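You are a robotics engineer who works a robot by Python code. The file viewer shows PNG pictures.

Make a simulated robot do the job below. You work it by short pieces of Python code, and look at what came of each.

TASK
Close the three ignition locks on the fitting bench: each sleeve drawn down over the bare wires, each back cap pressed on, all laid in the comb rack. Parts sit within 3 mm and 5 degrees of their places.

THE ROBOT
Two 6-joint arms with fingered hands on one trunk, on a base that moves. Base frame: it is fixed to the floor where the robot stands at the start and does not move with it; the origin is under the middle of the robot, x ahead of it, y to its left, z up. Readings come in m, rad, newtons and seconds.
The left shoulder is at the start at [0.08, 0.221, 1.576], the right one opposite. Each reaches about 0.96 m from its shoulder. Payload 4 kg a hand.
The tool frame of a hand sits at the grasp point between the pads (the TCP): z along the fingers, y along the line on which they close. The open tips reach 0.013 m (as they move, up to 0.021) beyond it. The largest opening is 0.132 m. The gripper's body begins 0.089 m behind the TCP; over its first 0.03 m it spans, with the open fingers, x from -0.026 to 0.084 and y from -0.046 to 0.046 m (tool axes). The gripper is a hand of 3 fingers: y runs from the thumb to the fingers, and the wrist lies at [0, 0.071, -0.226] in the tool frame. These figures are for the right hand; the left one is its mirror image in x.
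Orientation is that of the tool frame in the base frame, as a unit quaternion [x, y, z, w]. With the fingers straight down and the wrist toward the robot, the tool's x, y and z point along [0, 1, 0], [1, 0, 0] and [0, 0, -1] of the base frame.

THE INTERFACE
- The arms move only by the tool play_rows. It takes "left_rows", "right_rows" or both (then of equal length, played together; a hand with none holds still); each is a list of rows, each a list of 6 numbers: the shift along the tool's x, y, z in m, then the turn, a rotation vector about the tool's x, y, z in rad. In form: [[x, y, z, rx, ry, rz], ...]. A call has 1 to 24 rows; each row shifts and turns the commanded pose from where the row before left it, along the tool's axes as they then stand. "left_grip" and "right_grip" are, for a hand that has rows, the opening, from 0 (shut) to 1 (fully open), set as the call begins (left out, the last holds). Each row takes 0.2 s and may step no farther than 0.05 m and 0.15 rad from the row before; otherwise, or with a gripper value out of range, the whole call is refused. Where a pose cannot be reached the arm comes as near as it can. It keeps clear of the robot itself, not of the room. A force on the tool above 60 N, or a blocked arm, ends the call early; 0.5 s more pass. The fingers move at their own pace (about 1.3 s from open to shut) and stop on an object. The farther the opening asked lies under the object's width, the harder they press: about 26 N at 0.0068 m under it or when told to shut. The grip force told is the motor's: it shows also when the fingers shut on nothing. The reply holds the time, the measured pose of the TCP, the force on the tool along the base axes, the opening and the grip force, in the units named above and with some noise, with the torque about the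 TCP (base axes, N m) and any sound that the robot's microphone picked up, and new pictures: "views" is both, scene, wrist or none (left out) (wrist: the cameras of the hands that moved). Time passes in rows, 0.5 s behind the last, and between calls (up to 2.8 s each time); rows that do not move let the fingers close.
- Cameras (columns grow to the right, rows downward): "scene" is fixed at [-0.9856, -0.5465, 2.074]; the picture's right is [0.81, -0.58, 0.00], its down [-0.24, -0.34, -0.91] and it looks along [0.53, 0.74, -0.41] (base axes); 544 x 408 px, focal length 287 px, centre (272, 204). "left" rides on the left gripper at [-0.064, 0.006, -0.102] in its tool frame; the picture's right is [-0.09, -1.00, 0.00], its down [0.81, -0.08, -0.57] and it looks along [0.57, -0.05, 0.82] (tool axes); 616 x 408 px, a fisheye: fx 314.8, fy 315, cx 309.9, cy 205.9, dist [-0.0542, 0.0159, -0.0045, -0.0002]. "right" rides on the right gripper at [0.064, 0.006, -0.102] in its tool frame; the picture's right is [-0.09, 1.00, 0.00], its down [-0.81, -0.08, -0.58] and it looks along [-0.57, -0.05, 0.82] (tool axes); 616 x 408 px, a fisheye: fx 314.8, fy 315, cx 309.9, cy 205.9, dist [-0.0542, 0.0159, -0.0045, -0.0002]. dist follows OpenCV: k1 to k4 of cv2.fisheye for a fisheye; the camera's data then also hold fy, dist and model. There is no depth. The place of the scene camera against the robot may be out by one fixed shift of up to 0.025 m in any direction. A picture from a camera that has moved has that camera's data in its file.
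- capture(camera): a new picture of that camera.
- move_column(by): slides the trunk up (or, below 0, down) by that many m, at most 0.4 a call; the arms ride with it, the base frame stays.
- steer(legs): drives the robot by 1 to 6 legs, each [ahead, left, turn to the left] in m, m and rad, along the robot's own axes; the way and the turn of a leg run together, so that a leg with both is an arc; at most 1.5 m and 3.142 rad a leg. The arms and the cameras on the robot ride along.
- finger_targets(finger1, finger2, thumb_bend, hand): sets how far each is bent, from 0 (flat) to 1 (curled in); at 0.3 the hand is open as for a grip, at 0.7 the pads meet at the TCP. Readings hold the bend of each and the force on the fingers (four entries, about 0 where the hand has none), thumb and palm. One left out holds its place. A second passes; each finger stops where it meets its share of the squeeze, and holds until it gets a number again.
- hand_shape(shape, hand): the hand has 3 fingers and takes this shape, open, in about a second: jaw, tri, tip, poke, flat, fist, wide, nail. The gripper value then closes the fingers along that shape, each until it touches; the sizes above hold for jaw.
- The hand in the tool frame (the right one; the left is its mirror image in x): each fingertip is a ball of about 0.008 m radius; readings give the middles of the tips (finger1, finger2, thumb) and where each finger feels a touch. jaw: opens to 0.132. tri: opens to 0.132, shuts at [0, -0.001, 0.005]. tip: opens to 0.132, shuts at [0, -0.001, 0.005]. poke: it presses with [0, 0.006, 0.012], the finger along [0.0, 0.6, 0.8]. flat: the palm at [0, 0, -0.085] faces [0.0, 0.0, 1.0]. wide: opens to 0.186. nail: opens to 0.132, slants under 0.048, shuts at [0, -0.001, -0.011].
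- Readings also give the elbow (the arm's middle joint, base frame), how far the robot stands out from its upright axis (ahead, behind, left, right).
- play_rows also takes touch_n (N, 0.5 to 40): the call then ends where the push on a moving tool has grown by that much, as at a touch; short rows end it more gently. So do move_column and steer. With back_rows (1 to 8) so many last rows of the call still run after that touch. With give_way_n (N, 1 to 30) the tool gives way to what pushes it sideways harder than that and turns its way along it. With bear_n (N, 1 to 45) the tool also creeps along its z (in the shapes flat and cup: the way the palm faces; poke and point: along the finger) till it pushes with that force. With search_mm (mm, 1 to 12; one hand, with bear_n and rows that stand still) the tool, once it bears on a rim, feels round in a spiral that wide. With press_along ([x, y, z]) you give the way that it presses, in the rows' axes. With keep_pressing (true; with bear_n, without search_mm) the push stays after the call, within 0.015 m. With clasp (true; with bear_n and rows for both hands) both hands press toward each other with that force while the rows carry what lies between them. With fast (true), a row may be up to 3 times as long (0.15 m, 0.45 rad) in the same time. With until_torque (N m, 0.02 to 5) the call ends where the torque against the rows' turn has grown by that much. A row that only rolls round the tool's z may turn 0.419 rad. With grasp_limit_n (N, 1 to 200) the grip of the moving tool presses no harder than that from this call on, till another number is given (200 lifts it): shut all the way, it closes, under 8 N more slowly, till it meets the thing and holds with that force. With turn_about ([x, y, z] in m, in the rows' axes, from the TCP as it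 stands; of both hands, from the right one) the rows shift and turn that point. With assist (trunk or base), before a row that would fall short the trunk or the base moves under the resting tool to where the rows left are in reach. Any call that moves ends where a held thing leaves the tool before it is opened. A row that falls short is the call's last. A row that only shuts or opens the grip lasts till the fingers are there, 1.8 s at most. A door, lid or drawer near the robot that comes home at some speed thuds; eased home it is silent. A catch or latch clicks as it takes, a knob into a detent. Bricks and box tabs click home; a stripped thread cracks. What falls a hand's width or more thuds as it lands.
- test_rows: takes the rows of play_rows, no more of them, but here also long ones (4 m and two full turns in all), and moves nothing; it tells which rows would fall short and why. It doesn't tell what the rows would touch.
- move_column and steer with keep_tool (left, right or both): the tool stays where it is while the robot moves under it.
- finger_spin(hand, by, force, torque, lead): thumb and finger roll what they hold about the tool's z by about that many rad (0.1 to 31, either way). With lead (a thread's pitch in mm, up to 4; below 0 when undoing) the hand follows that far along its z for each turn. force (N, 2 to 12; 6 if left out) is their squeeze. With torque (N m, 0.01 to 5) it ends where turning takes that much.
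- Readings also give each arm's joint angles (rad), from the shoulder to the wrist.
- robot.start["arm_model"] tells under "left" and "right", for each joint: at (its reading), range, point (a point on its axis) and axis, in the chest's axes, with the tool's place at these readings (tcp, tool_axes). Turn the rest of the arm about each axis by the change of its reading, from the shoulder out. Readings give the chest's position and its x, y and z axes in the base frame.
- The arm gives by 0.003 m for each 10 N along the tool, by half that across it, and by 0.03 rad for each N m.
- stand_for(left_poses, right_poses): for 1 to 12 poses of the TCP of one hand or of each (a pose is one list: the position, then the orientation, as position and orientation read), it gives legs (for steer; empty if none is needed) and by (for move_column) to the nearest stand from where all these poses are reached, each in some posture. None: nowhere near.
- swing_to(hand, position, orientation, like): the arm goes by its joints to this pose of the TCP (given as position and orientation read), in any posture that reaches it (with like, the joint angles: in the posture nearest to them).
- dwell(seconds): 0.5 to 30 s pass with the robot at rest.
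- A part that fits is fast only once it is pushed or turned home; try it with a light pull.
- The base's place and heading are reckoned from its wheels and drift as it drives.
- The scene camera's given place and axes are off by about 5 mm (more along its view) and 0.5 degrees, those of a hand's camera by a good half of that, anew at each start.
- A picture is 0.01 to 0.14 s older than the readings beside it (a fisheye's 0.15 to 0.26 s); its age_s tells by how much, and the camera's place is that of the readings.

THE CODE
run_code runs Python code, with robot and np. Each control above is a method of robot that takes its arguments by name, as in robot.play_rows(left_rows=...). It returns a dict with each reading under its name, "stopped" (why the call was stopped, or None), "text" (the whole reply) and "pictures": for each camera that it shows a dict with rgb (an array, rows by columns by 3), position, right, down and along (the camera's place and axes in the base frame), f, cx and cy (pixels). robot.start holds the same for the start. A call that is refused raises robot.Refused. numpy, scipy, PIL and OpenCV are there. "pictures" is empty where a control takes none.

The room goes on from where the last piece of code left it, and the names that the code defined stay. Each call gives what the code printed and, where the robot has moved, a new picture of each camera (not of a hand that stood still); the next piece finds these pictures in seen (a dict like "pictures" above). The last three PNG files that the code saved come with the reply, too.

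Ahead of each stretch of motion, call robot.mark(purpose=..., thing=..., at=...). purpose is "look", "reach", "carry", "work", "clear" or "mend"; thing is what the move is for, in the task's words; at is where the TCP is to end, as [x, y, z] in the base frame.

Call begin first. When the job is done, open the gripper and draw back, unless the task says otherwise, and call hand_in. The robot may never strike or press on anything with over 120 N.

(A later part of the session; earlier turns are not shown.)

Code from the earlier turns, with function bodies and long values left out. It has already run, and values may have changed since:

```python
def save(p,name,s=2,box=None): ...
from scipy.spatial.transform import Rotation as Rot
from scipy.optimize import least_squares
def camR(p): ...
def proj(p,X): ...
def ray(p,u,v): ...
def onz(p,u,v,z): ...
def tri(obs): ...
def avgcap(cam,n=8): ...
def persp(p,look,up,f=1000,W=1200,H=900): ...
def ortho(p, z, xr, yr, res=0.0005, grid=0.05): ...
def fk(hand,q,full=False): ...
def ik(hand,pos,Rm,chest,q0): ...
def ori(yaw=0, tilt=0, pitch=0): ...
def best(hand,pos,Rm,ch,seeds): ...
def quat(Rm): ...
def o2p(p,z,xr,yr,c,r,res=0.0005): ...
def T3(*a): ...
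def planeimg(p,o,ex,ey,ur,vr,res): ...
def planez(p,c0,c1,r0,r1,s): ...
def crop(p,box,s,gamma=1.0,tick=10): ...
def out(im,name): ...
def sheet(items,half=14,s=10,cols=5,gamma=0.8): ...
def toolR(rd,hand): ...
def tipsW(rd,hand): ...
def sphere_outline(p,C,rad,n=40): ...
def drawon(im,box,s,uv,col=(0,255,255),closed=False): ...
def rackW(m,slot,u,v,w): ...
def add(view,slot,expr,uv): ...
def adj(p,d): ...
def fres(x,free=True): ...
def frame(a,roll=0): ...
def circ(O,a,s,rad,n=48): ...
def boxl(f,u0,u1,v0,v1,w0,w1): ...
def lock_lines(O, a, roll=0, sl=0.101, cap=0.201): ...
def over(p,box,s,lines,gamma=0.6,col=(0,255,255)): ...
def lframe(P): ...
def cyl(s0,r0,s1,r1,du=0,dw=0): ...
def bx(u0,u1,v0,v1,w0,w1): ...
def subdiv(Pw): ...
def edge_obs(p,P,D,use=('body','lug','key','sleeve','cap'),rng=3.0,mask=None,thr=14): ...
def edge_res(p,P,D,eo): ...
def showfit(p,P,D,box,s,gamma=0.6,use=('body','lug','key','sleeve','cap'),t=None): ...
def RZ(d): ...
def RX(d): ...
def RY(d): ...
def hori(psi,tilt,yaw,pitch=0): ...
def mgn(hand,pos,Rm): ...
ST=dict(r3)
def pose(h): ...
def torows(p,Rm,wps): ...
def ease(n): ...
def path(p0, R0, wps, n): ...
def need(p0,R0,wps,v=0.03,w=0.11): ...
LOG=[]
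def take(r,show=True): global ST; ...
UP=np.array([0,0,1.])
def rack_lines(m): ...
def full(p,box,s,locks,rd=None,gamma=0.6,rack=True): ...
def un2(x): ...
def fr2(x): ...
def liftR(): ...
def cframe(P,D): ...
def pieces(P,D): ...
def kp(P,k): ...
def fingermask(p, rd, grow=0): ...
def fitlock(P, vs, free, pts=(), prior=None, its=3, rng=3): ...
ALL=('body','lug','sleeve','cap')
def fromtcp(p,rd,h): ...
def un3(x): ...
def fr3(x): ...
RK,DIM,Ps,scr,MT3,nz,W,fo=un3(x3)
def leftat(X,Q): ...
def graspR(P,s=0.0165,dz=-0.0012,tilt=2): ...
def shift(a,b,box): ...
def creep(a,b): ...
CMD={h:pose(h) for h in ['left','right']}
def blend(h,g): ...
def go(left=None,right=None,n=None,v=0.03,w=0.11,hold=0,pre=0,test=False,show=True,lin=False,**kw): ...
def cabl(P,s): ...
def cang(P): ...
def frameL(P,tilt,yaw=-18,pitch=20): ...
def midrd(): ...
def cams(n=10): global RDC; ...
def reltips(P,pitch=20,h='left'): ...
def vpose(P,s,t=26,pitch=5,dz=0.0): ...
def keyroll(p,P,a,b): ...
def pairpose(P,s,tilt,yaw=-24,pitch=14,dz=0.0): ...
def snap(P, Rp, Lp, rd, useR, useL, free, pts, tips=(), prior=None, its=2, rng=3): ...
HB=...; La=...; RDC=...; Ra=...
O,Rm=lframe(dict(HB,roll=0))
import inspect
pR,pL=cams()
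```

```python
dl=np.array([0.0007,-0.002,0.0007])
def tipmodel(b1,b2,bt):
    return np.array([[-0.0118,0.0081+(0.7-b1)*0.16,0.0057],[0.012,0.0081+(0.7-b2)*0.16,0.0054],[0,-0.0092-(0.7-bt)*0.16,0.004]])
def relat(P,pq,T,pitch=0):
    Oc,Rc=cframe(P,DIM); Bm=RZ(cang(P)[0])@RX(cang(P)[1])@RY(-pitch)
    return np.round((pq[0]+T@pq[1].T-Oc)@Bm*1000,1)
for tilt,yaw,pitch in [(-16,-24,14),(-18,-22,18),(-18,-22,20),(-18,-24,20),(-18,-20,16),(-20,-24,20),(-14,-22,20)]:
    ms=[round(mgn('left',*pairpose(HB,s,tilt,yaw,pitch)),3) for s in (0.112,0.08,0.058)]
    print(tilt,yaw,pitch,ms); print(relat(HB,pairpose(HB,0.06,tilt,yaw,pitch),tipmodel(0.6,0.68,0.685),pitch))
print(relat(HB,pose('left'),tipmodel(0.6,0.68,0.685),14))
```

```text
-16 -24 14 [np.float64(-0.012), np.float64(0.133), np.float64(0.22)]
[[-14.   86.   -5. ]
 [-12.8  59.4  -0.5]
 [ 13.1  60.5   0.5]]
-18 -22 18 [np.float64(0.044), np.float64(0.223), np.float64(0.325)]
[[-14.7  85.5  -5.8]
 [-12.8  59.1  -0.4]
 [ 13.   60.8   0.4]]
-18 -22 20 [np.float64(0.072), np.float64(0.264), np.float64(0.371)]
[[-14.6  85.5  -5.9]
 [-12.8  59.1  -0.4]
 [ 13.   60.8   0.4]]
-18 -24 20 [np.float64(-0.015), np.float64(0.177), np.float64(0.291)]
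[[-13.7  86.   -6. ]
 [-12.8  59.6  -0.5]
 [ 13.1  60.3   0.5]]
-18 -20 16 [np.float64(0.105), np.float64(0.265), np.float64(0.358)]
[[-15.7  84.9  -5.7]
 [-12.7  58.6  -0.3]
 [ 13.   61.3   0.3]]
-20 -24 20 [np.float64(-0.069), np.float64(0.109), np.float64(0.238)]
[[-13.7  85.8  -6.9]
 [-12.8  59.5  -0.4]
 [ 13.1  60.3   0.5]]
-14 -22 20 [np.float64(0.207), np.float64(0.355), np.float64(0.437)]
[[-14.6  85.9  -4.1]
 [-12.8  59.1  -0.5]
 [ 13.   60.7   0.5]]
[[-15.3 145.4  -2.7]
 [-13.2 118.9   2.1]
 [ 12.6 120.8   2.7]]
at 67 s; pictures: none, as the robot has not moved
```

```python
def pp(P,s,tilt,yaw,pitch,off=np.zeros(3)):
    a,b=pairpose(P,s,tilt,yaw,pitch); return a-off,b
end=pp(HB,0.056,-18,-24,20,dl)
robot.mark(purpose='work',thing='back cap of the first ignition lock',at=end[0].tolist())
take(robot.finger_targets(finger1=0.60,finger2=0.68,thumb_bend=0.683,hand='left'))
r=go(left=[pp(HB,0.108,-16,-21,18,dl),pp(HB,0.08,-18,-24,20,dl),pp(HB,0.058,-18,-24,20,dl)],n=12,touch_n=5)
pR,pL=cams()
print(reltips(HB,20)*1000)
out(full(pL,(230,120,420,330),4.5,[HB],RDC,gamma=0.5,rack=False),'l.png')
out(full(pR,(230,160,420,400),4,[HB],RDC,gamma=0.5,rack=False),'r.png')
```

```text
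t 69.0 stopped: None []
  left [0.805, 0.1254, 0.8364] F [-0.5, -0.9, -0.5] T [0.02, 0.01, 0.03] gap 0.0237 grip 0.0 ff [0.0, 0.0, 0.0, 0.0, 0.1, 0.0] bend [0.6, 0.68, 0.68]
  right [0.8164, 0.015, 0.8415] F [-0.1, 0.3, -0.3] T [-0.02, 0.01, -0.02] gap 0.0182 grip 9.7 ff [5.3, 5.3, 0.0, 0.0, 10.9, 0.0] bend [0.68, 0.66, 0.67]
t 72.3 stopped: None ["left joints allow a turn about the tool's z of: [0.0, -1.047]"]
  left [0.8152, 0.0681, 0.8421] F [0.5, 0.4, -0.2] T [0.01, -0.01, -0.02] gap 0.0237 grip 0.1 ff [0.0, 0.1, 0.0, 0.0, 0.0, 0.0] bend [0.6, 0.68, 0.68]
  right [0.8165, 0.0149, 0.8415] F [0.1, -0.1, -0.6] T [-0.01, 0.01, -0.03] gap 0.0182 grip 10.5 ff [5.3, 5.3, 0.1, 0.0, 10.8, 0.1] bend [0.68, 0.66, 0.67]
  err left [1.5 1.7 1. ] [-0.22  0.39 -0.34]
[[-14.0841  87.3309  -5.5447]
 [-11.8494  60.4038   0.5057]
 [ 13.4656  60.7347   0.4143]]
at 72 s; pictures: scene, left, l.png, r.png
```

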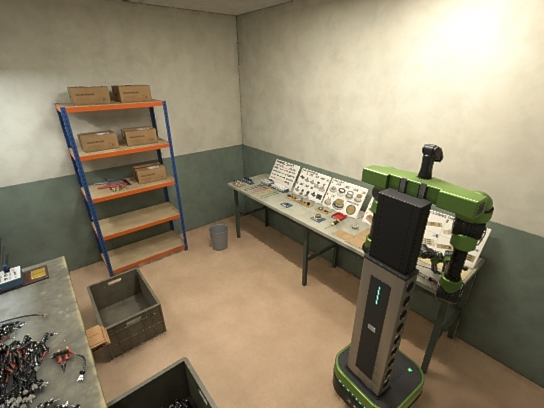

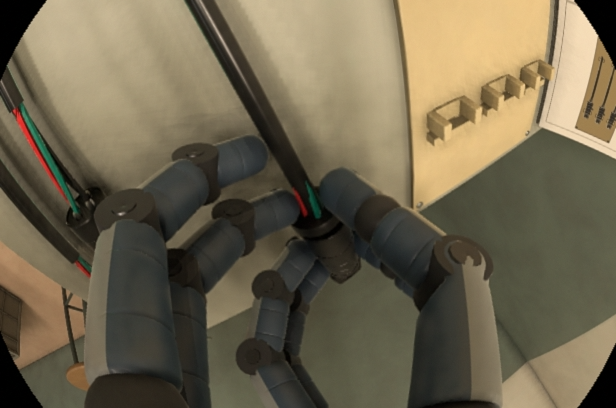

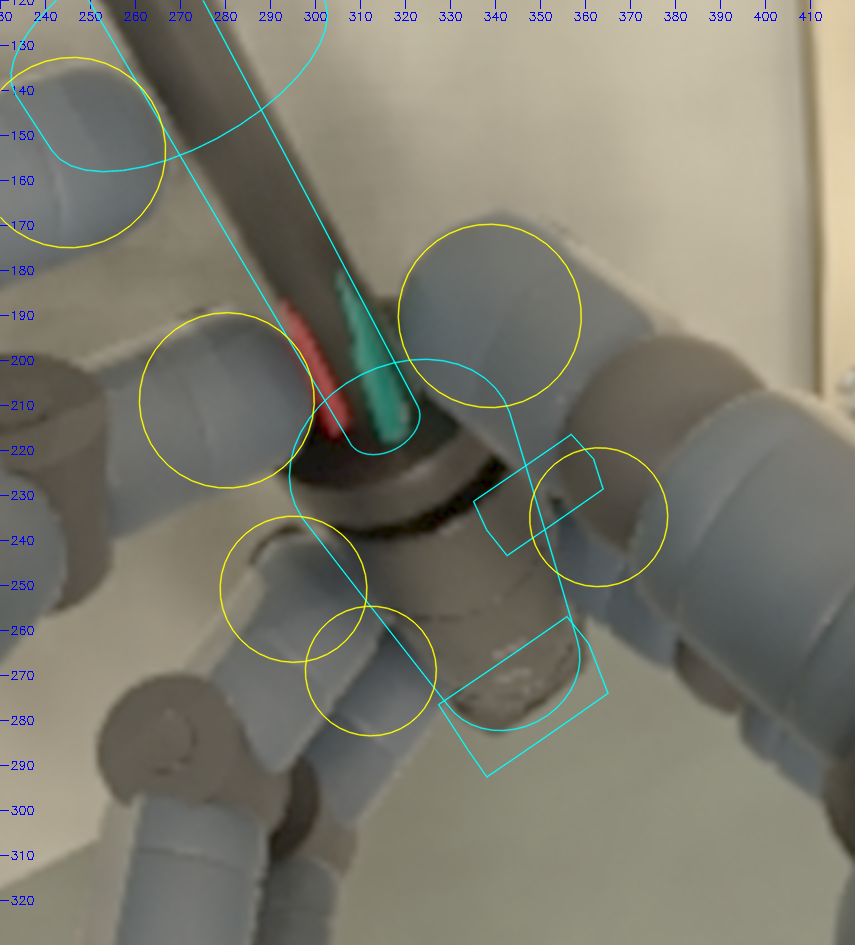

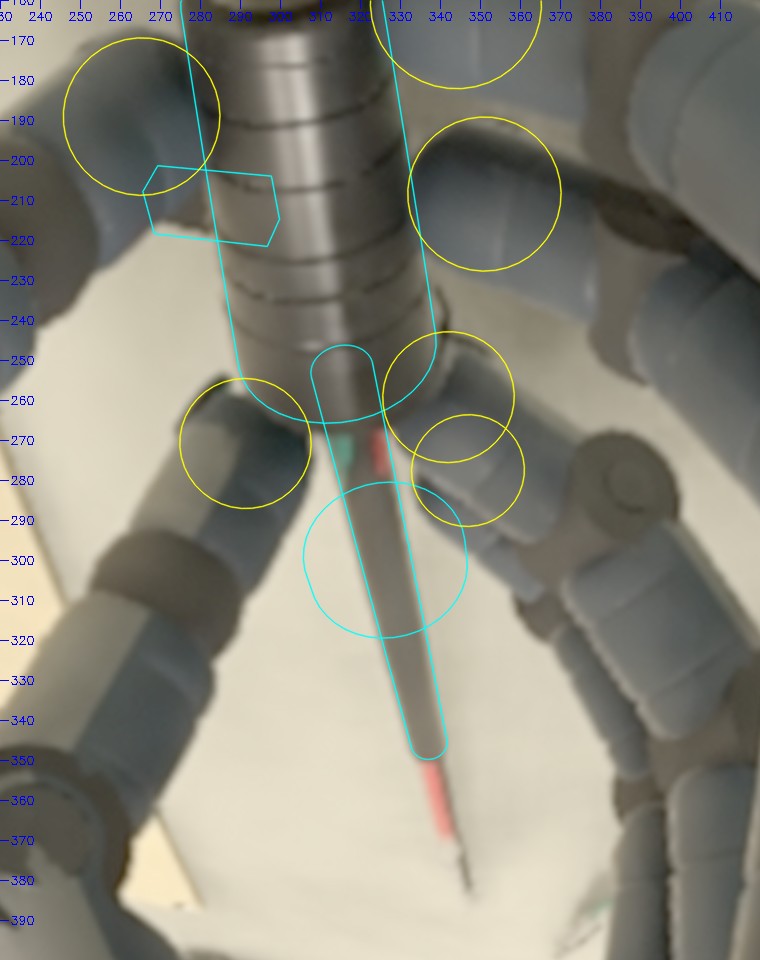

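```python
ax=lframe(HB)[1][:,1]
p0,Q0=CMD['left']
robot.mark(purpose='work',thing='back cap of the first ignition lock',at=(p0-ax*0.008).tolist())
r=go(left=[(p0-ax*0.0012*(i+1),Q0) for i in range(8)],lin=True,n=8,touch_n=7)
print(r['text'][:400])
pR,pL=cams()
print(reltips(HB,20)*1000)
out(full(pL,(230,120,420,330),4.5,[HB],RDC,gamma=0.5,rack=False),'l.png')
out(full(pR,(230,100,420,340),4,[HB],RDC,gamma=0.5,rack=False),'r.png')
```

```text
t 74.5 stopped: stopped in row 8 (left hand): the force on the tool changed by as much as was asked; the commanded pose now lies on the row's line, as far along as the tool got ["left joints allow a turn about the tool's z of: [0.0, -1.047]", "stopped in row 8 (left hand): the force on the tool changed by as much as was asked; the commanded pose now lies on the row's line, as far along as the tool got"]
  left [0.8151, 0.0617, 0.8404] F [-0.1, 2.7, 0.4] T [-0.03, -0.04, -0.05] gap 0.0241 grip 1.2 ff [0.0, 1.9, 0.0, 0.1, 0.3, 0.0] bend [0.6, 0.68, 0.68]
  right [0.8175, 0.014, 0.842] F [-0.6, -2.8, -0.9] T [-0.05, -0.02, 0.03] gap 0.0181 grip 10.9 ff [5.5, 5.6, 0.0, 0.1, 10.8, 0.0] bend [0.68, 0.66, 0.67]
  err left [ 0.   4.5 -1.4] [ 0.17  0.24 -0.36]
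clock: 74.5
left_position: [0.8151, 0.0617, 0.8404]
left_orientation: [-0.558, 0.798, -0.216, 0.072]
left_wrist_force: [-0.1, 2.7, 0.4]
left_torque: [-0.03, -0.04, -0.05]
left_finger_gap: 0.0241
left_grip_force: 1.2
left_shape: fingers
left_bend: [0.6, 0.68, 0.68]
left_finger forces: [0.0, 1.9, 0.0, 0.1, 0.3, 0.0]
left_fingertips: [[-0.0116, 0.0252, 0.0053], [0.0121, 0.0109, 0.0046], [0.0, -0.0125
[[-14.9187  81.9057  -7.2761]
 [-12.8104  54.9475  -1.3196]
 [ 13.5363  55.2117  -1.3577]]
at 75 s; pictures: scene, left, l.png, r.png
```

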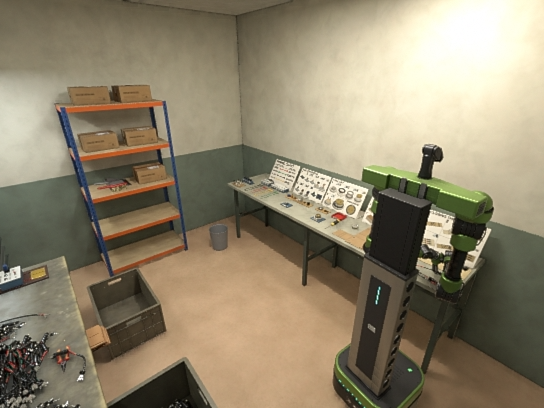

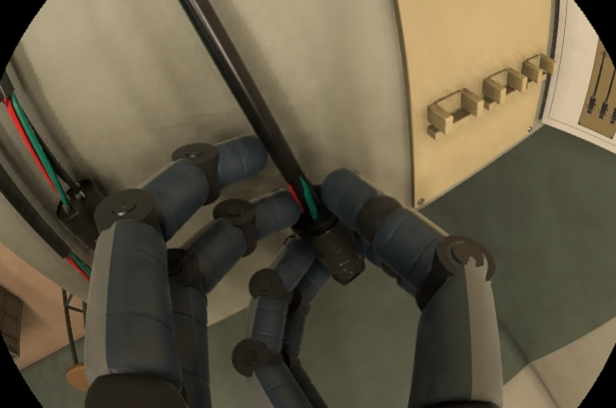

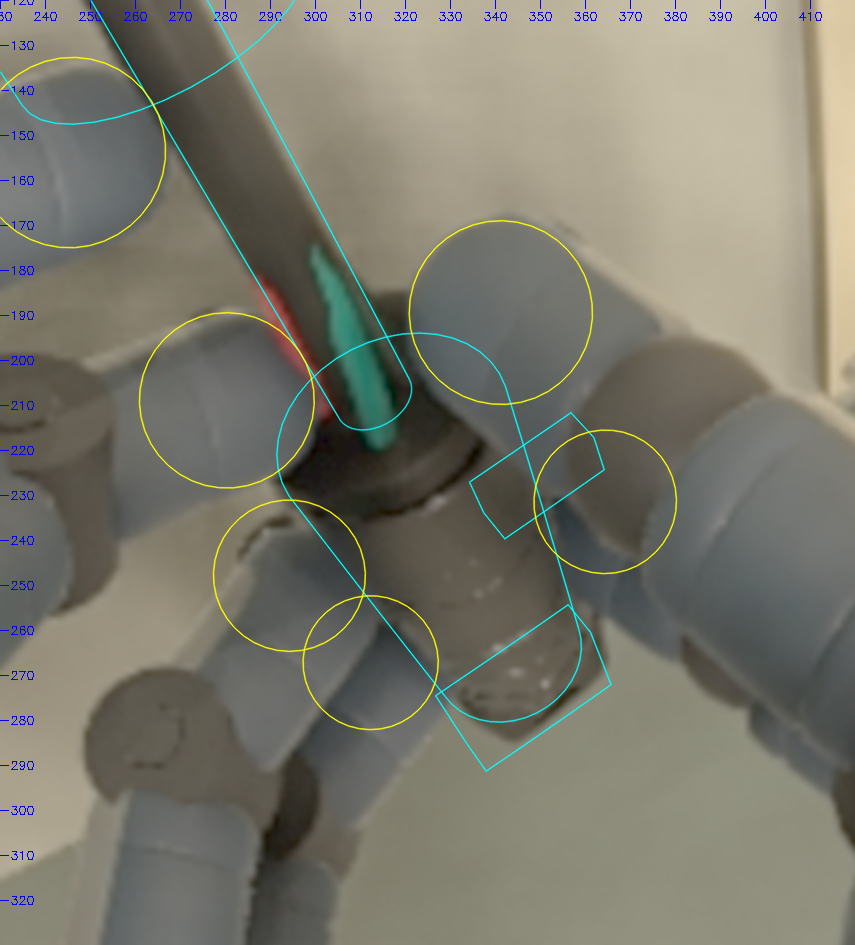

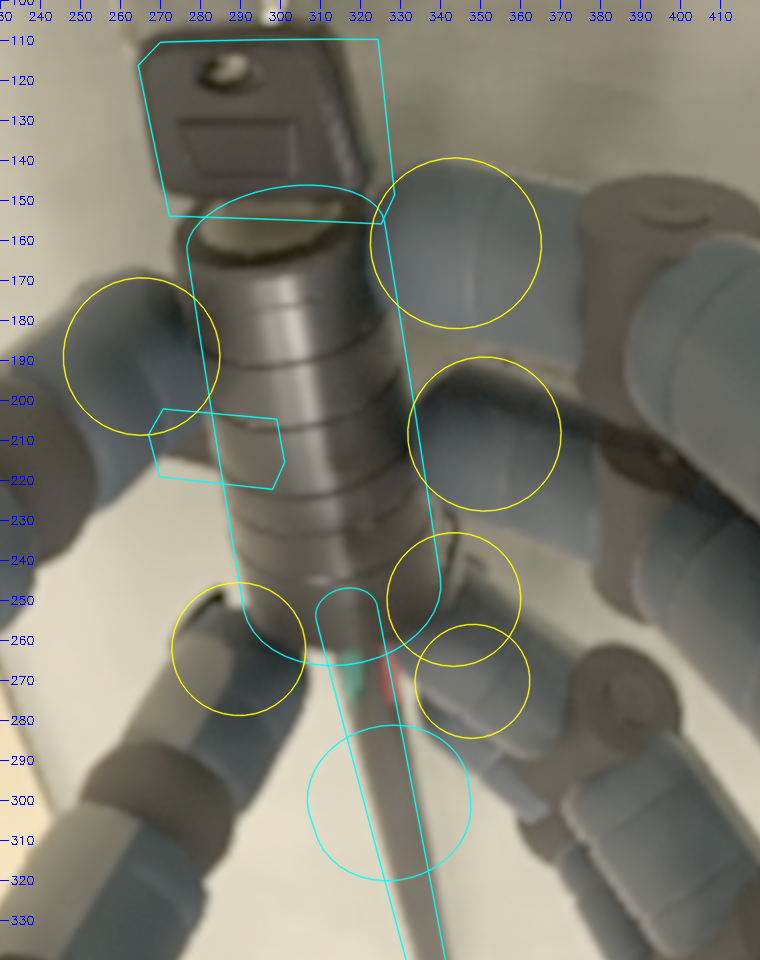

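```python
print(r['text'][400:])
pR,pL=cams(20)
out(crop(pL,(280,175,370,260),11,0.45),'l.png')
out(crop(pR,(275,215,355,285),12,0.5),'r.png')
```

```text
, 0.0041]]
left_touch: [-, [0.0174, 0.0092, 0.0107], -]
left_joint angles: [-0.564, -0.152, 0.0, 1.758, -0.257, -0.478, -2.721]
left_elbow: [0.3839, 0.3259, 1.0403]
right_position: [0.8175, 0.014, 0.842]
right_orientation: [0.737, -0.668, 0.059, -0.088]
right_wrist_force: [-0.6, -2.8, -0.9]
right_torque: [-0.05, -0.02, 0.03]
right_finger_gap: 0.0181
right_grip_force: 10.9
right_shape: fingers
right_bend: [0.68, 0.66, 0.67]
right_finger forces: [5.5, 5.6, 0.0, 0.1, 10.8, 0.0]
right_fingertips: [[0.0111, 0.0138, 0.003], [-0.0119, 0.0161, 0.0042], [-0.0004, -0.0182, 0.0063]]
right_touch: [[0.0111, 0.0073, 0.0041], [-0.0127, 0.0098, 0.0046], [0.0003, -0.0115, 0.0051]]
right_joint angles: [-0.38, -0.147, 0.0, 1.855, -0.269, -0.833, -2.763]
right_elbow: [0.3791, -0.1321, 1.0399]
left joints allow a turn about the tool's z of: [0.0, -1.047]
trunk travel left (down, up): [-0.668, 0.172]
robot x, y, heading: [0.3174, 0.0973, -0.006]
stands out: [0.551, 0.29, 0.32, 0.314]
chest position: [0.3201, 0.0949, 1.4151]
chest axes: [[1.0, -0.0017, -0.0014], [0.0017, 1.0, 0.0001], [0.0014, -0.0001, 1.0]]
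stopped in row 8 (left hand): the force on the tool changed by as much as was asked; the commanded pose now lies on the row's line, as far along as the tool got
at 75 s; pictures: l.png, r.png
```

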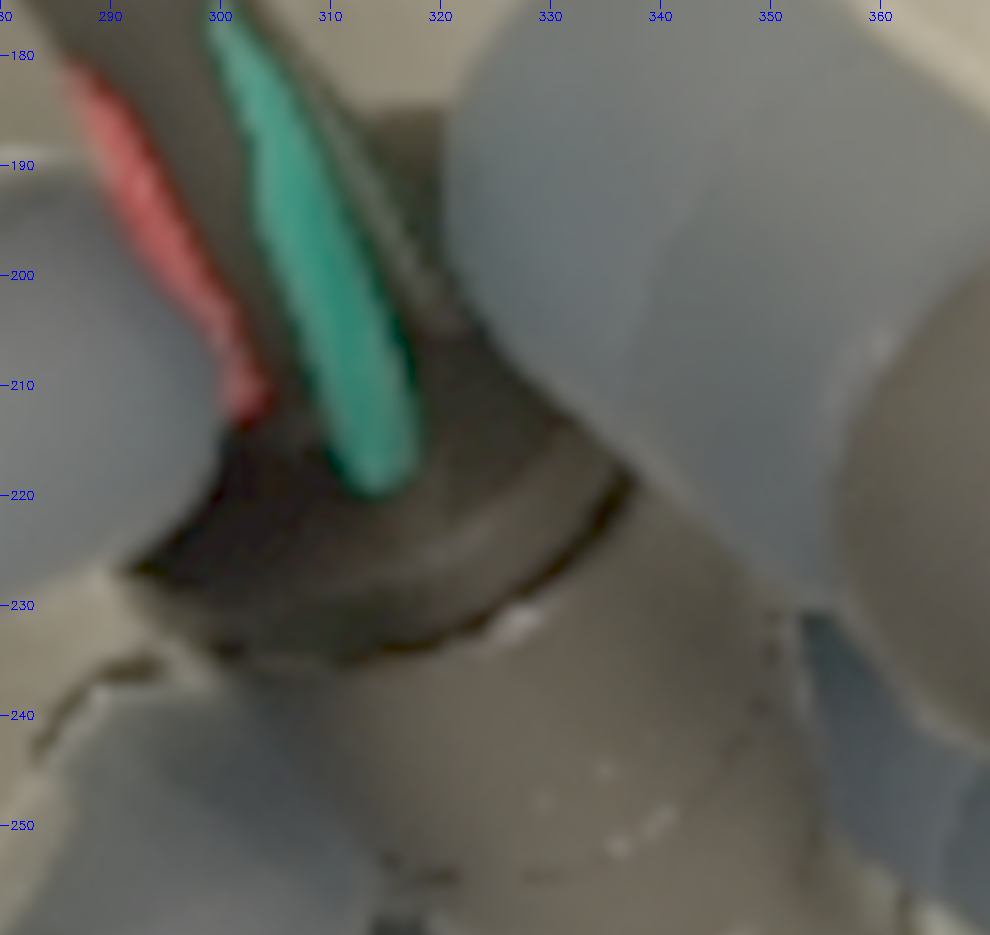

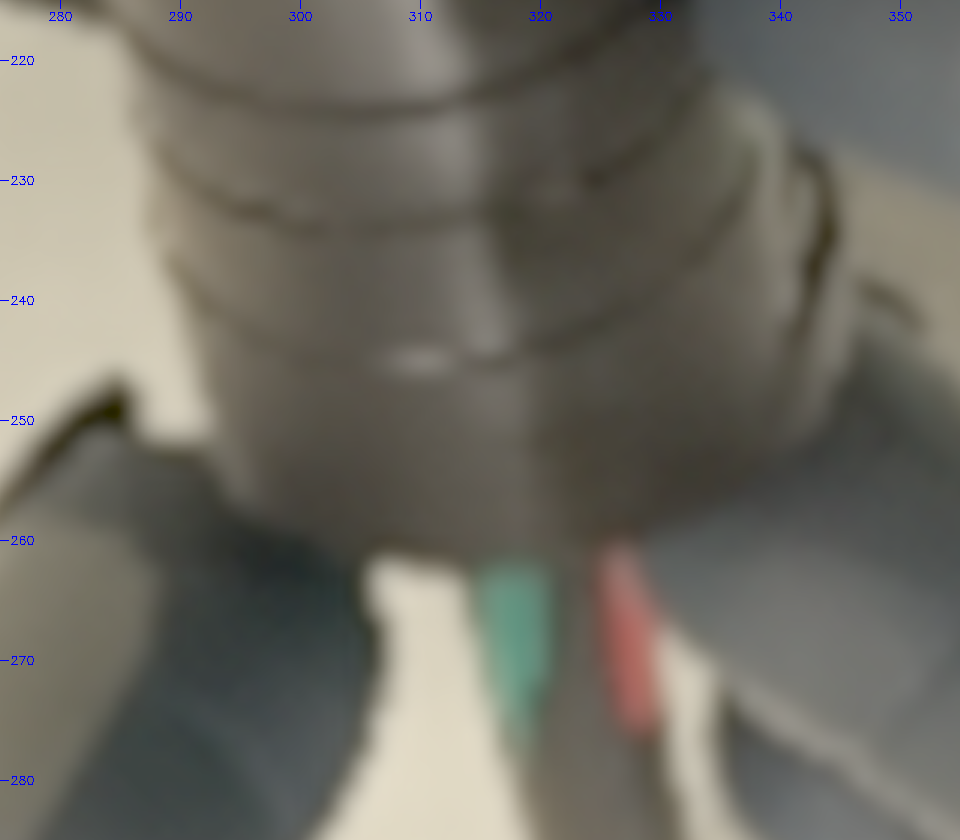

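```python
H2,q2,cR,cL=snap(dict(HB,cap=0.043),pR,pL,RDC,('body','key','sleeve'),('body','sleeve'),['x','y','z','yaw','pitch','by','bp'],[],prior=dict(y=0.002,pitch=0.05))
def ring(P,s,r,a0=0,a1=360,n=60):
    O,Rm=lframe(P); a=np.radians(np.linspace(a0,a1,n))
    return O+Rm[:,1]*s+np.outer(np.cos(a)*r,Rm[:,0])+np.outer(np.sin(a)*r,Rm[:,2])
for p,box,sc,nm in [(cL,(275,175,375,295),8,'l.png'),(cR,(260,135,360,285),6.5,'r.png')]:
    t=crop(p,box,sc,0.45)
    for s,rr,c in [(0,0.009,(0,255,255)),(0.030,0.0105,(0,255,0)),(0.040,0.0113,(255,255,0)),(0.0466,0.0113,(0,255,255)),(0.050,0.0117,(255,0,255))]:
        drawon(t,box,sc,proj(p,ring(H2,s,rr,30,150)),c,closed=False)
    out(t,nm)
```

```text
{'x': 0.8218, 'y': -0.0011, 'z': 0.8407, 'yaw': 8.4, 'pitch': -0.4, 'roll': -4.5, 'sl': 0.051, 'cap': 0.043, 'by': -1.3, 'bp': -7.8} rms 0.26 dl [-0.0003 -0.0001 -0.0003 -0.0002  0.0001  0.0011]
at 75 s; pictures: l.png, r.png
```

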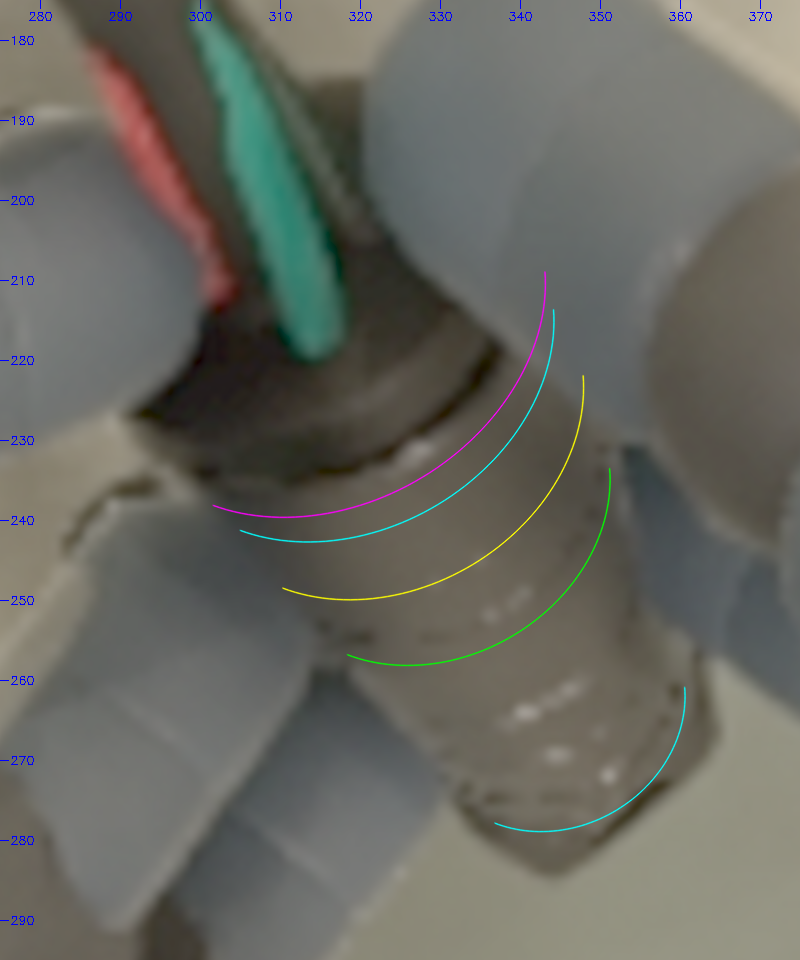

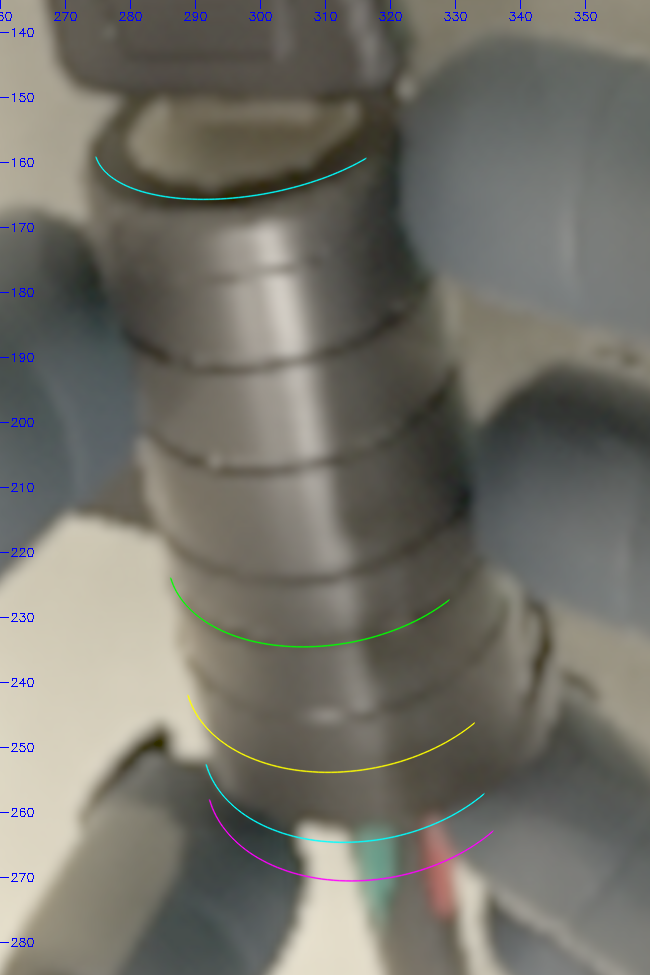

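```python
O,Rm=lframe(dict(H2,roll=0))
T=np.array(q2['left_position']); Rl=toolR(q2,'left')
c2=T+Rl@np.array(ST['left_fingertips'][1]); tc=T+Rl@np.array([0.0174,0.0092,0.0107])
print('tips',(tipsW(q2,'left')-O)@Rm*1000,'touch',(tc-O)@Rm*1000,'dir',(tc-c2)@Rm/np.linalg.norm(tc-c2))
print('right tips',(tipsW(q2,'right')-O)@Rm*1000)
for nm,c in [('R',cR),('L',cL)]: print(nm,(np.array(c['position'])-O)@Rm*1000)
for a,b in [((315,262),(323,232)),((315,262),(320,225)),((298,165),(351,276)),((310,245),(337,253))]:
    X,e=tri([(cR,*a),(cL,*b)]); print(a,b,(X-O)@Rm*1000,e)
print(type(ALL),len(ALL),len(LOG))
```

```text
tips [[-10.6865  81.7623 -16.9508]
 [-11.125   55.769   -7.4203]
 [ 13.6653  56.7493   1.4511]] touch [-10.4734  48.6434 -11.5422] dir [ 0.0789 -0.8629 -0.4992]
right tips [[-15.3174   6.2141  -4.6277]
 [-16.2705  29.3278  -5.3866]
 [ 17.1402  16.1129  -0.6701]]
R [-31.89   -50.7791  97.1683]
L [ -1.7099 151.2772  79.4792]
(315, 262) (323, 232) [-1.0346 48.2337  8.2935] [array([ 0.2, -0. ]), array([ 0.2, -0.1])]
(315, 262) (320, 225) [-0.4705 50.4859  6.2618] [array([ 0.5, -0. ]), array([ 0.6, -0.2])]
(298, 165) (351, 276) [-1.0652  0.163   8.4647] [array([-1.8,  0.1]), array([-1.1,  0.3])]
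(310, 245) (337, 253) [-1.061  34.4688 11.7945] [array([-1.,  0.]), array([-0.9,  0.3])]
<class 'tuple'> 4 31
at 75 s; pictures: none, as the robot has not moved
```

```python
def circ(C,n,r,N=90):
    n=n/np.linalg.norm(n); a=np.cross(n,UP); a/=np.linalg.norm(a); b=np.cross(a,n); t=np.linspace(0,2*np.pi,N)
    return C+r*(np.outer(np.cos(t),a)+np.outer(np.sin(t),b))
from scipy.spatial import cKDTree
pts=np.array([(292,227),(303,229.5),(312,228),(320,225),(326,220),(331,214),(313.5,185),(319.5,185)])
for rr in (0.0105,0.0117):
  def f(x):
    C=O+Rm@[x[0],0.0486,x[1]]; n=Rm@[x[2],1,x[3]]
    return np.r_[cKDTree(proj(cL,circ(C,n,rr,1500))).query(pts)[0],x[2]/0.2]
  s_=least_squares(f,[0,-0.004,0,-0.05],diff_step=None,x_scale=[1e-3,1e-3,.05,.05],jac='3-point'); print(rr,s_.x,np.round(s_.fun,2))
x=s_.x
box=(270,160,370,290); t=crop(cL,box,7.5,0.4)
drawon(t,box,7.5,proj(cL,circ(O+Rm@[x[0],0.0486,x[1]],Rm@[x[2],1,x[3]],0.0117)),(255,0,255)); out(t,'l.png')
box=(260,200,360,300); t=crop(cR,box,9,0.45)
drawon(t,box,9,proj(cR,circ(O+Rm@[x[0],0.0486,x[1]],Rm@[x[2],1,x[3]],0.0117)),(255,0,255)); out(t,'r.png')
print('cable at 48.6',(cabl(H2,0.0486)-O)@Rm*1000,'at 80',(cabl(H2,0.08)-O)@Rm*1000)
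```

```text
0.0105 [-0.0008 -0.0067 -0.0413  0.176 ] [ 1.5   0.07  0.81  0.24  0.05  0.95  0.24  0.96 -0.21]
0.0117 [-0.0004 -0.0066 -0.0053 -0.0508] [ 0.02  0.1   0.15  0.38  0.05  0.16  0.03  0.03 -0.03]
cable at 48.6 [ 0.0245 48.581  -0.2747] at 80 [ 0.4078 79.6841 -4.5653]
at 75 s; pictures: l.png, r.png
```

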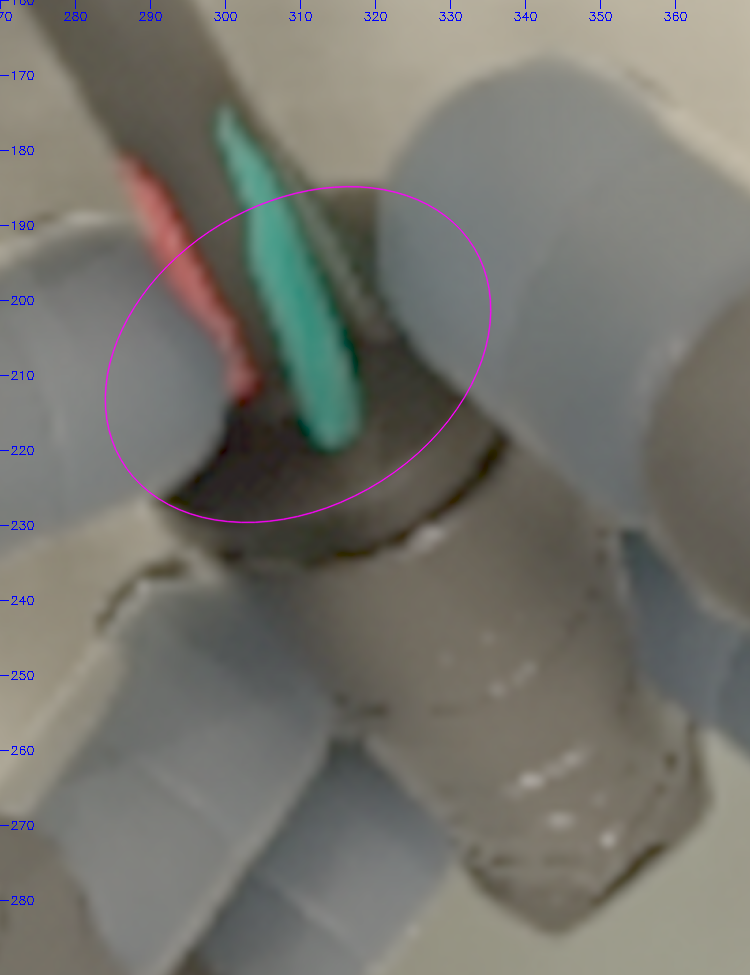

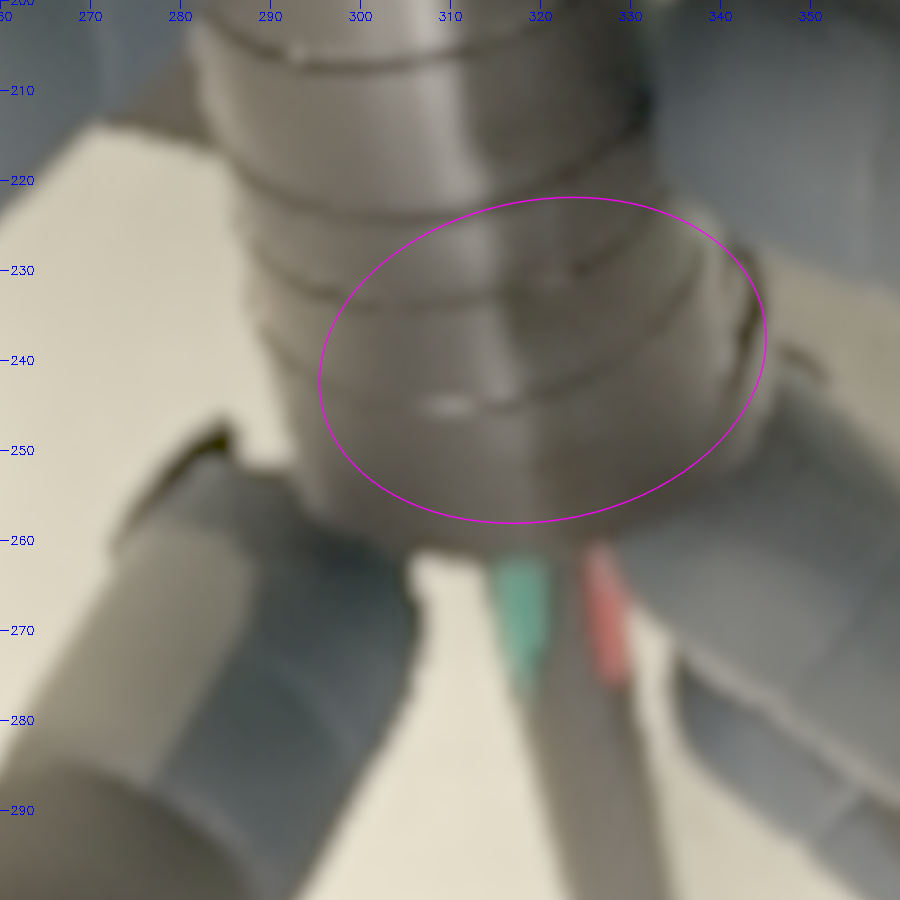

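```python
ax=RZ(7.5)@RX(-3)@np.array([0,1,0.])
p0,Q0=CMD['left']
robot.mark(purpose='work',thing='back cap of the first ignition lock',at=(p0-ax*0.008).tolist())
r=go(left=[(p0-ax*0.001*(i+1)+UP*0.0005*min(i+1,4),Q0) for i in range(9)],lin=True,n=9,touch_n=10)
print(r['left_touch'],r['right_touch'],r['left_fingertips'],r['right_fingertips'])
pR,pL=cams()
out(crop(pL,(250,150,390,300),6.5,0.45),'l.png')
out(crop(pR,(240,100,380,300),5,0.5),'r.png')
```

```text
t 77.1 stopped: None ["left joints allow a turn about the tool's z of: [0.0, -0.873]", 'heard: snap']
  left [0.8157, 0.0566, 0.8426] F [-0.5, 9.0, -0.3] T [0.09, 0.06, -0.09] gap 0.0253 grip 5.3 ff [0.6, 7.9, 0.0, 0.0, 2.4, 0.0] bend [0.6, 0.67, 0.67]
  right [0.8182, 0.01, 0.8415] F [1.1, -8.4, -0.3] T [-0.11, -0.01, 0.09] gap 0.0174 grip 11.2 ff [4.6, 7.1, 0.0, 0.0, 11.0, 0.0] bend [0.68, 0.65, 0.67]
  err left [-0.6  3.8 -0.3] [ 0.04 -0.27 -0.05]
[[-0.0152, 0.0189, 0.0039], [0.0159, 0.0101, 0.0067], [0.0053, -0.0079, 0.0047]] [[0.0112, 0.0076, 0.0044], [-0.0114, 0.0113, 0.006], [0.0017, -0.0123, 0.0052]] [[-0.0123, 0.0252, 0.0052], [0.0114, 0.0138, 0.0049], [0.0, -0.0125, 0.0041]] [[0.012, 0.0116, 0.0025], [-0.0118, 0.0172, 0.004], [-0.0004, -0.0182, 0.0063]]
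at 78 s; pictures: scene, left, l.png, r.png
```

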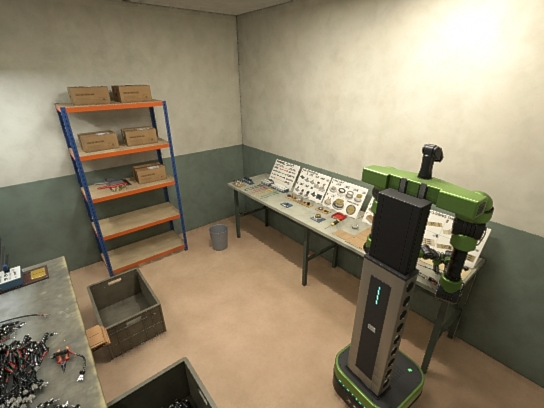

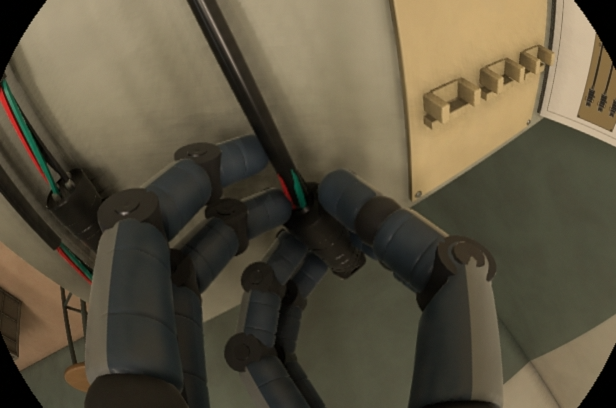

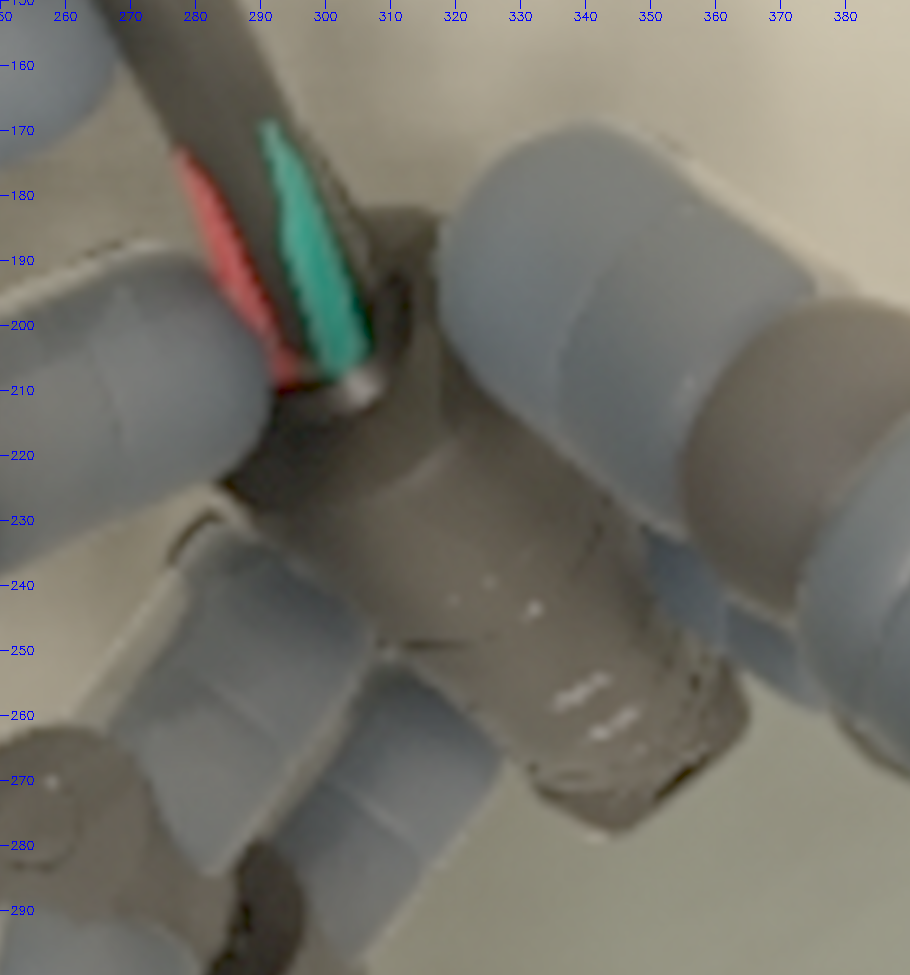

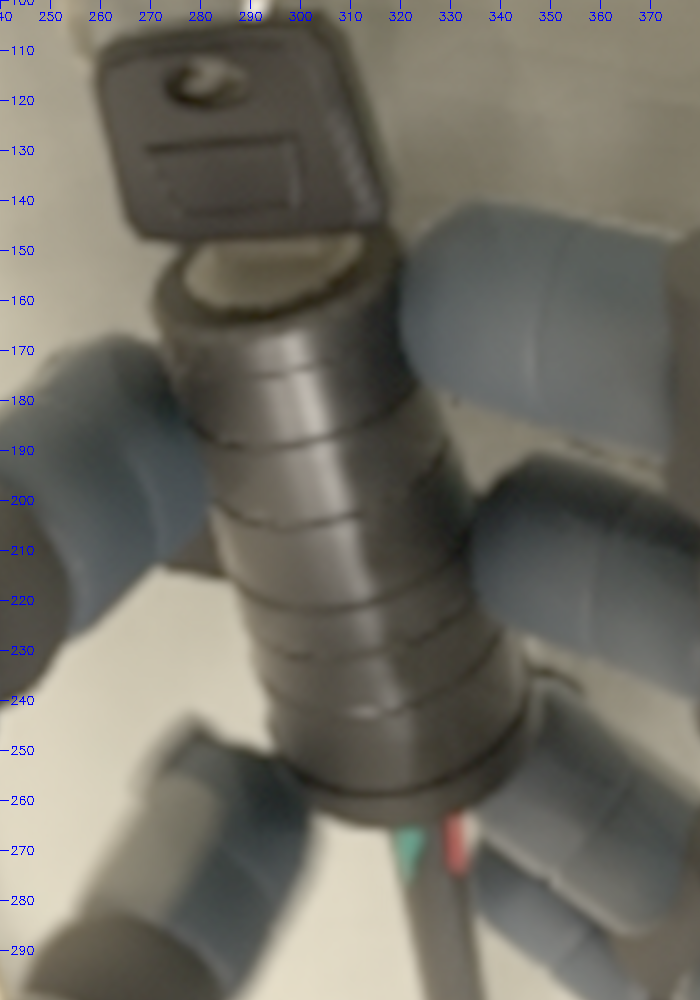

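```python
p0,Q0=CMD['left']
tg=p0+ax*0.024
robot.mark(purpose='clear',thing='back cap of the first ignition lock',at=tg.tolist())
r=go(left=[(tg,Q0)],n=4)
pR,pL=cams()
H3,q3,cR,cL=snap(dict(HB,cap=0.045),pR,pL,RDC,('body','key','sleeve','cap'),('body','sleeve','cap'),['x','y','z','yaw','pitch','by','bp','cap'],[],prior=dict(y=0.002,pitch=0.05),its=3)
out(full(cL,(260,150,400,310),6,[H3],None,gamma=0.45,rack=False),'l.png')
out(full(cR,(240,90,380,300),4.6,[H3],None,gamma=0.5,rack=False),'r.png')
```

```text
t 78.9 stopped: stopped in row 4 (left hand): the held thing left the tool; the commanded pose is now the measured one ["left joints allow a turn about the tool's z of: [0.0, -1.222]", 'stopped in row 4 (left hand): the held thing left the tool; the commanded pose is now the measured one']
  left [0.8136, 0.0723, 0.8423] F [-0.5, 0.2, 0.0] T [0.0, -0.01, 0.01] gap 0.0247 grip 0.3 ff [0.0, 0.7, 0.1, 0.0, 0.0, 0.0] bend [0.6, 0.69, 0.68]
  right [0.8165, 0.0131, 0.8424] F [-0.1, -0.1, -1.2] T [-0.01, 0.0, -0.03] gap 0.0181 grip 10.3 ff [5.3, 5.1, 0.1, 0.1, 11.3, 0.0] bend [0.68, 0.66, 0.67]
  err left [ 0.5 -4.3  0.7] [-0.26 -0.45  0.08]
{'x': 0.8244, 'y': 0.0017, 'z': 0.8341, 'yaw': 8.9, 'pitch': -4.1, 'roll': -4.5, 'sl': 0.051, 'cap': 0.0498, 'by': 0.8, 'bp': 5.5} rms 0.47 dl [-0.     -0.0001  0.0002  0.0002  0.0001 -0.0019]
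at 79 s; pictures: scene, left, l.png, r.png
```

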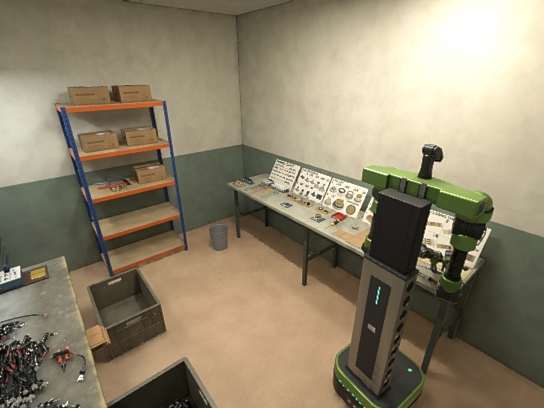

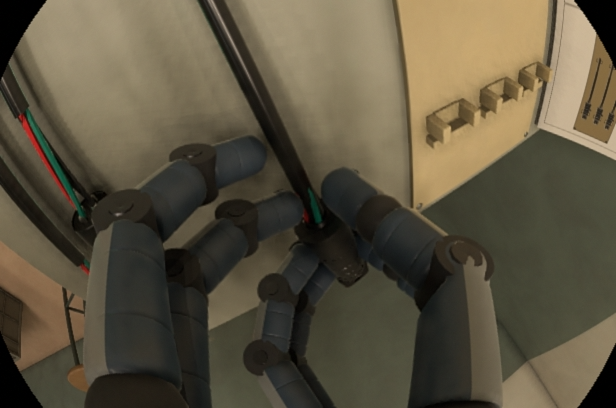

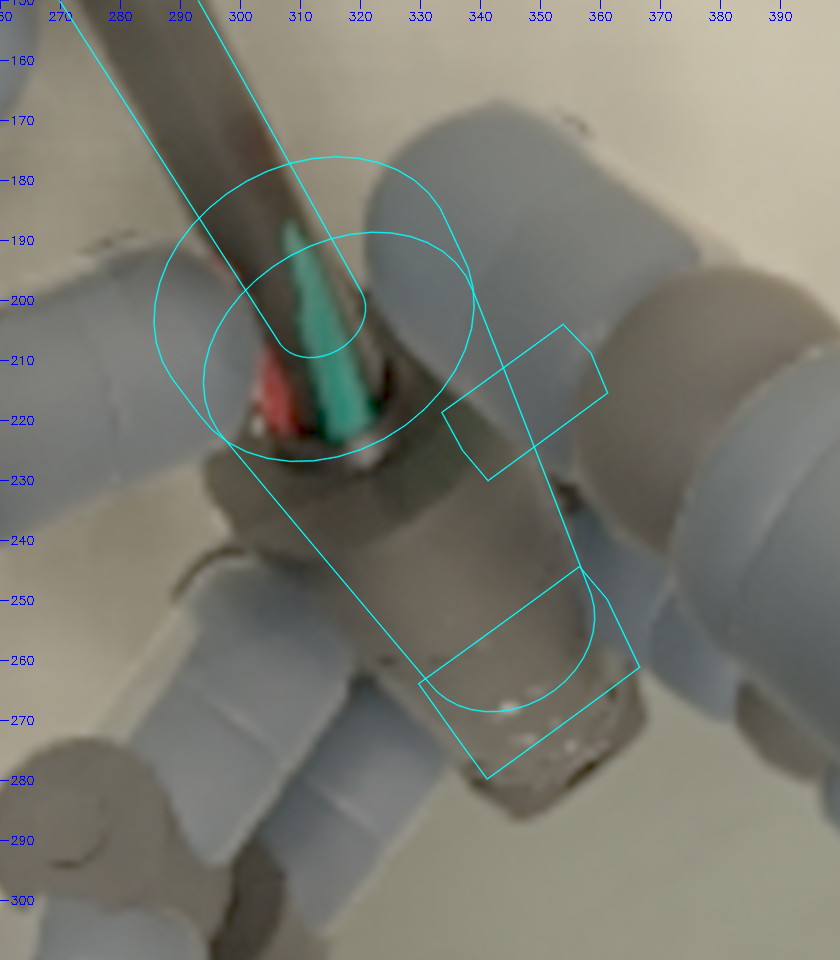

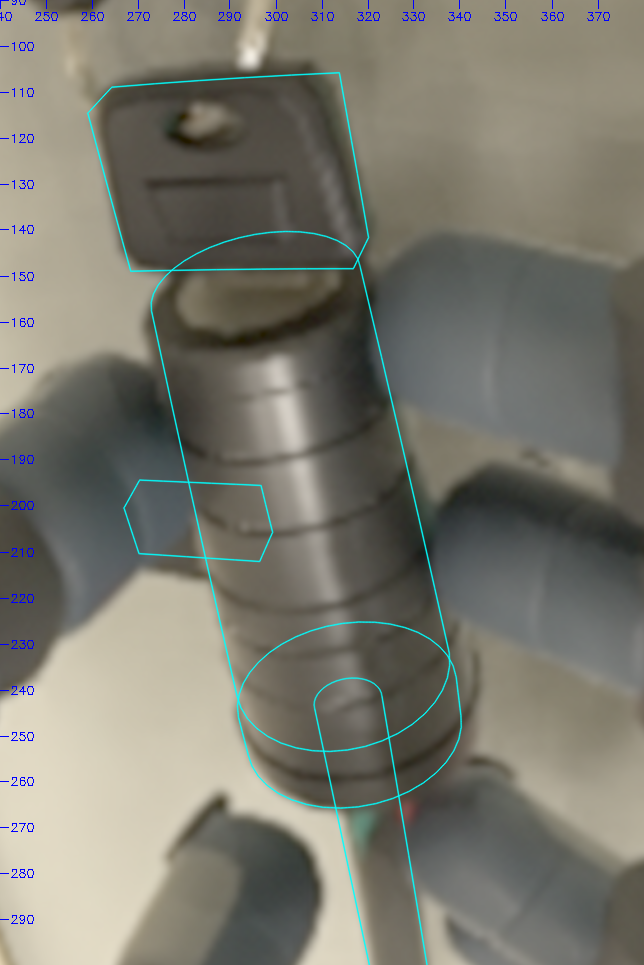

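```python
_pieces=pieces
DIM['c0']=0.0455; DIM['c1']=0.0495
def pieces(P,D):
    a=_pieces(P,D)
    if P.get('shut'):
        O,Rm=lframe(P); a['cap']=O+cyl(D['c0'],D['rc'],D['c1'],D['rc'])@Rm.T
    return a
H3,q3,cR,cL=snap(dict(HB,shut=1,y=-0.001,yaw=np.radians(8),pitch=np.radians(-4),bp=np.radians(-3)),pR,pL,RDC,('body','key','sleeve','cap'),('body','sleeve','cap'),['x','y','z','yaw','pitch','by','bp'],[('R','front',296,154)],prior=dict(y=0.002,z=0.001,pitch=0.02,bp=0.03),its=3)
out(full(cL,(260,150,400,310),6,[H3],None,gamma=0.45,rack=False),'l.png')
out(full(cR,(240,90,380,300),4.6,[H3],None,gamma=0.5,rack=False),'r.png')
print('roll',keyroll(cR,H3,(272,130),(301,129)))
O,Rm=lframe(dict(H3,roll=0)); print((tipsW(q3,'right')-O)@Rm*1000)
```

```text
{'x': 0.8231, 'y': -0.0002, 'z': 0.8379, 'yaw': 10.6, 'pitch': -0.6, 'roll': -4.5, 'sl': 0.051, 'cap': 0.0945, 'by': -2.9, 'bp': -1.2, 'shut': 1.0} rms 0.62 dl [ 0.      0.0005  0.0001  0.     -0.     -0.0009]
roll -9.284076985321766
[[-16.5082   5.2778  -1.3761]
 [-17.4853  29.9142  -2.4995]
 [ 15.6676  14.3998   2.4141]]
at 79 s; pictures: l.png, r.png
```

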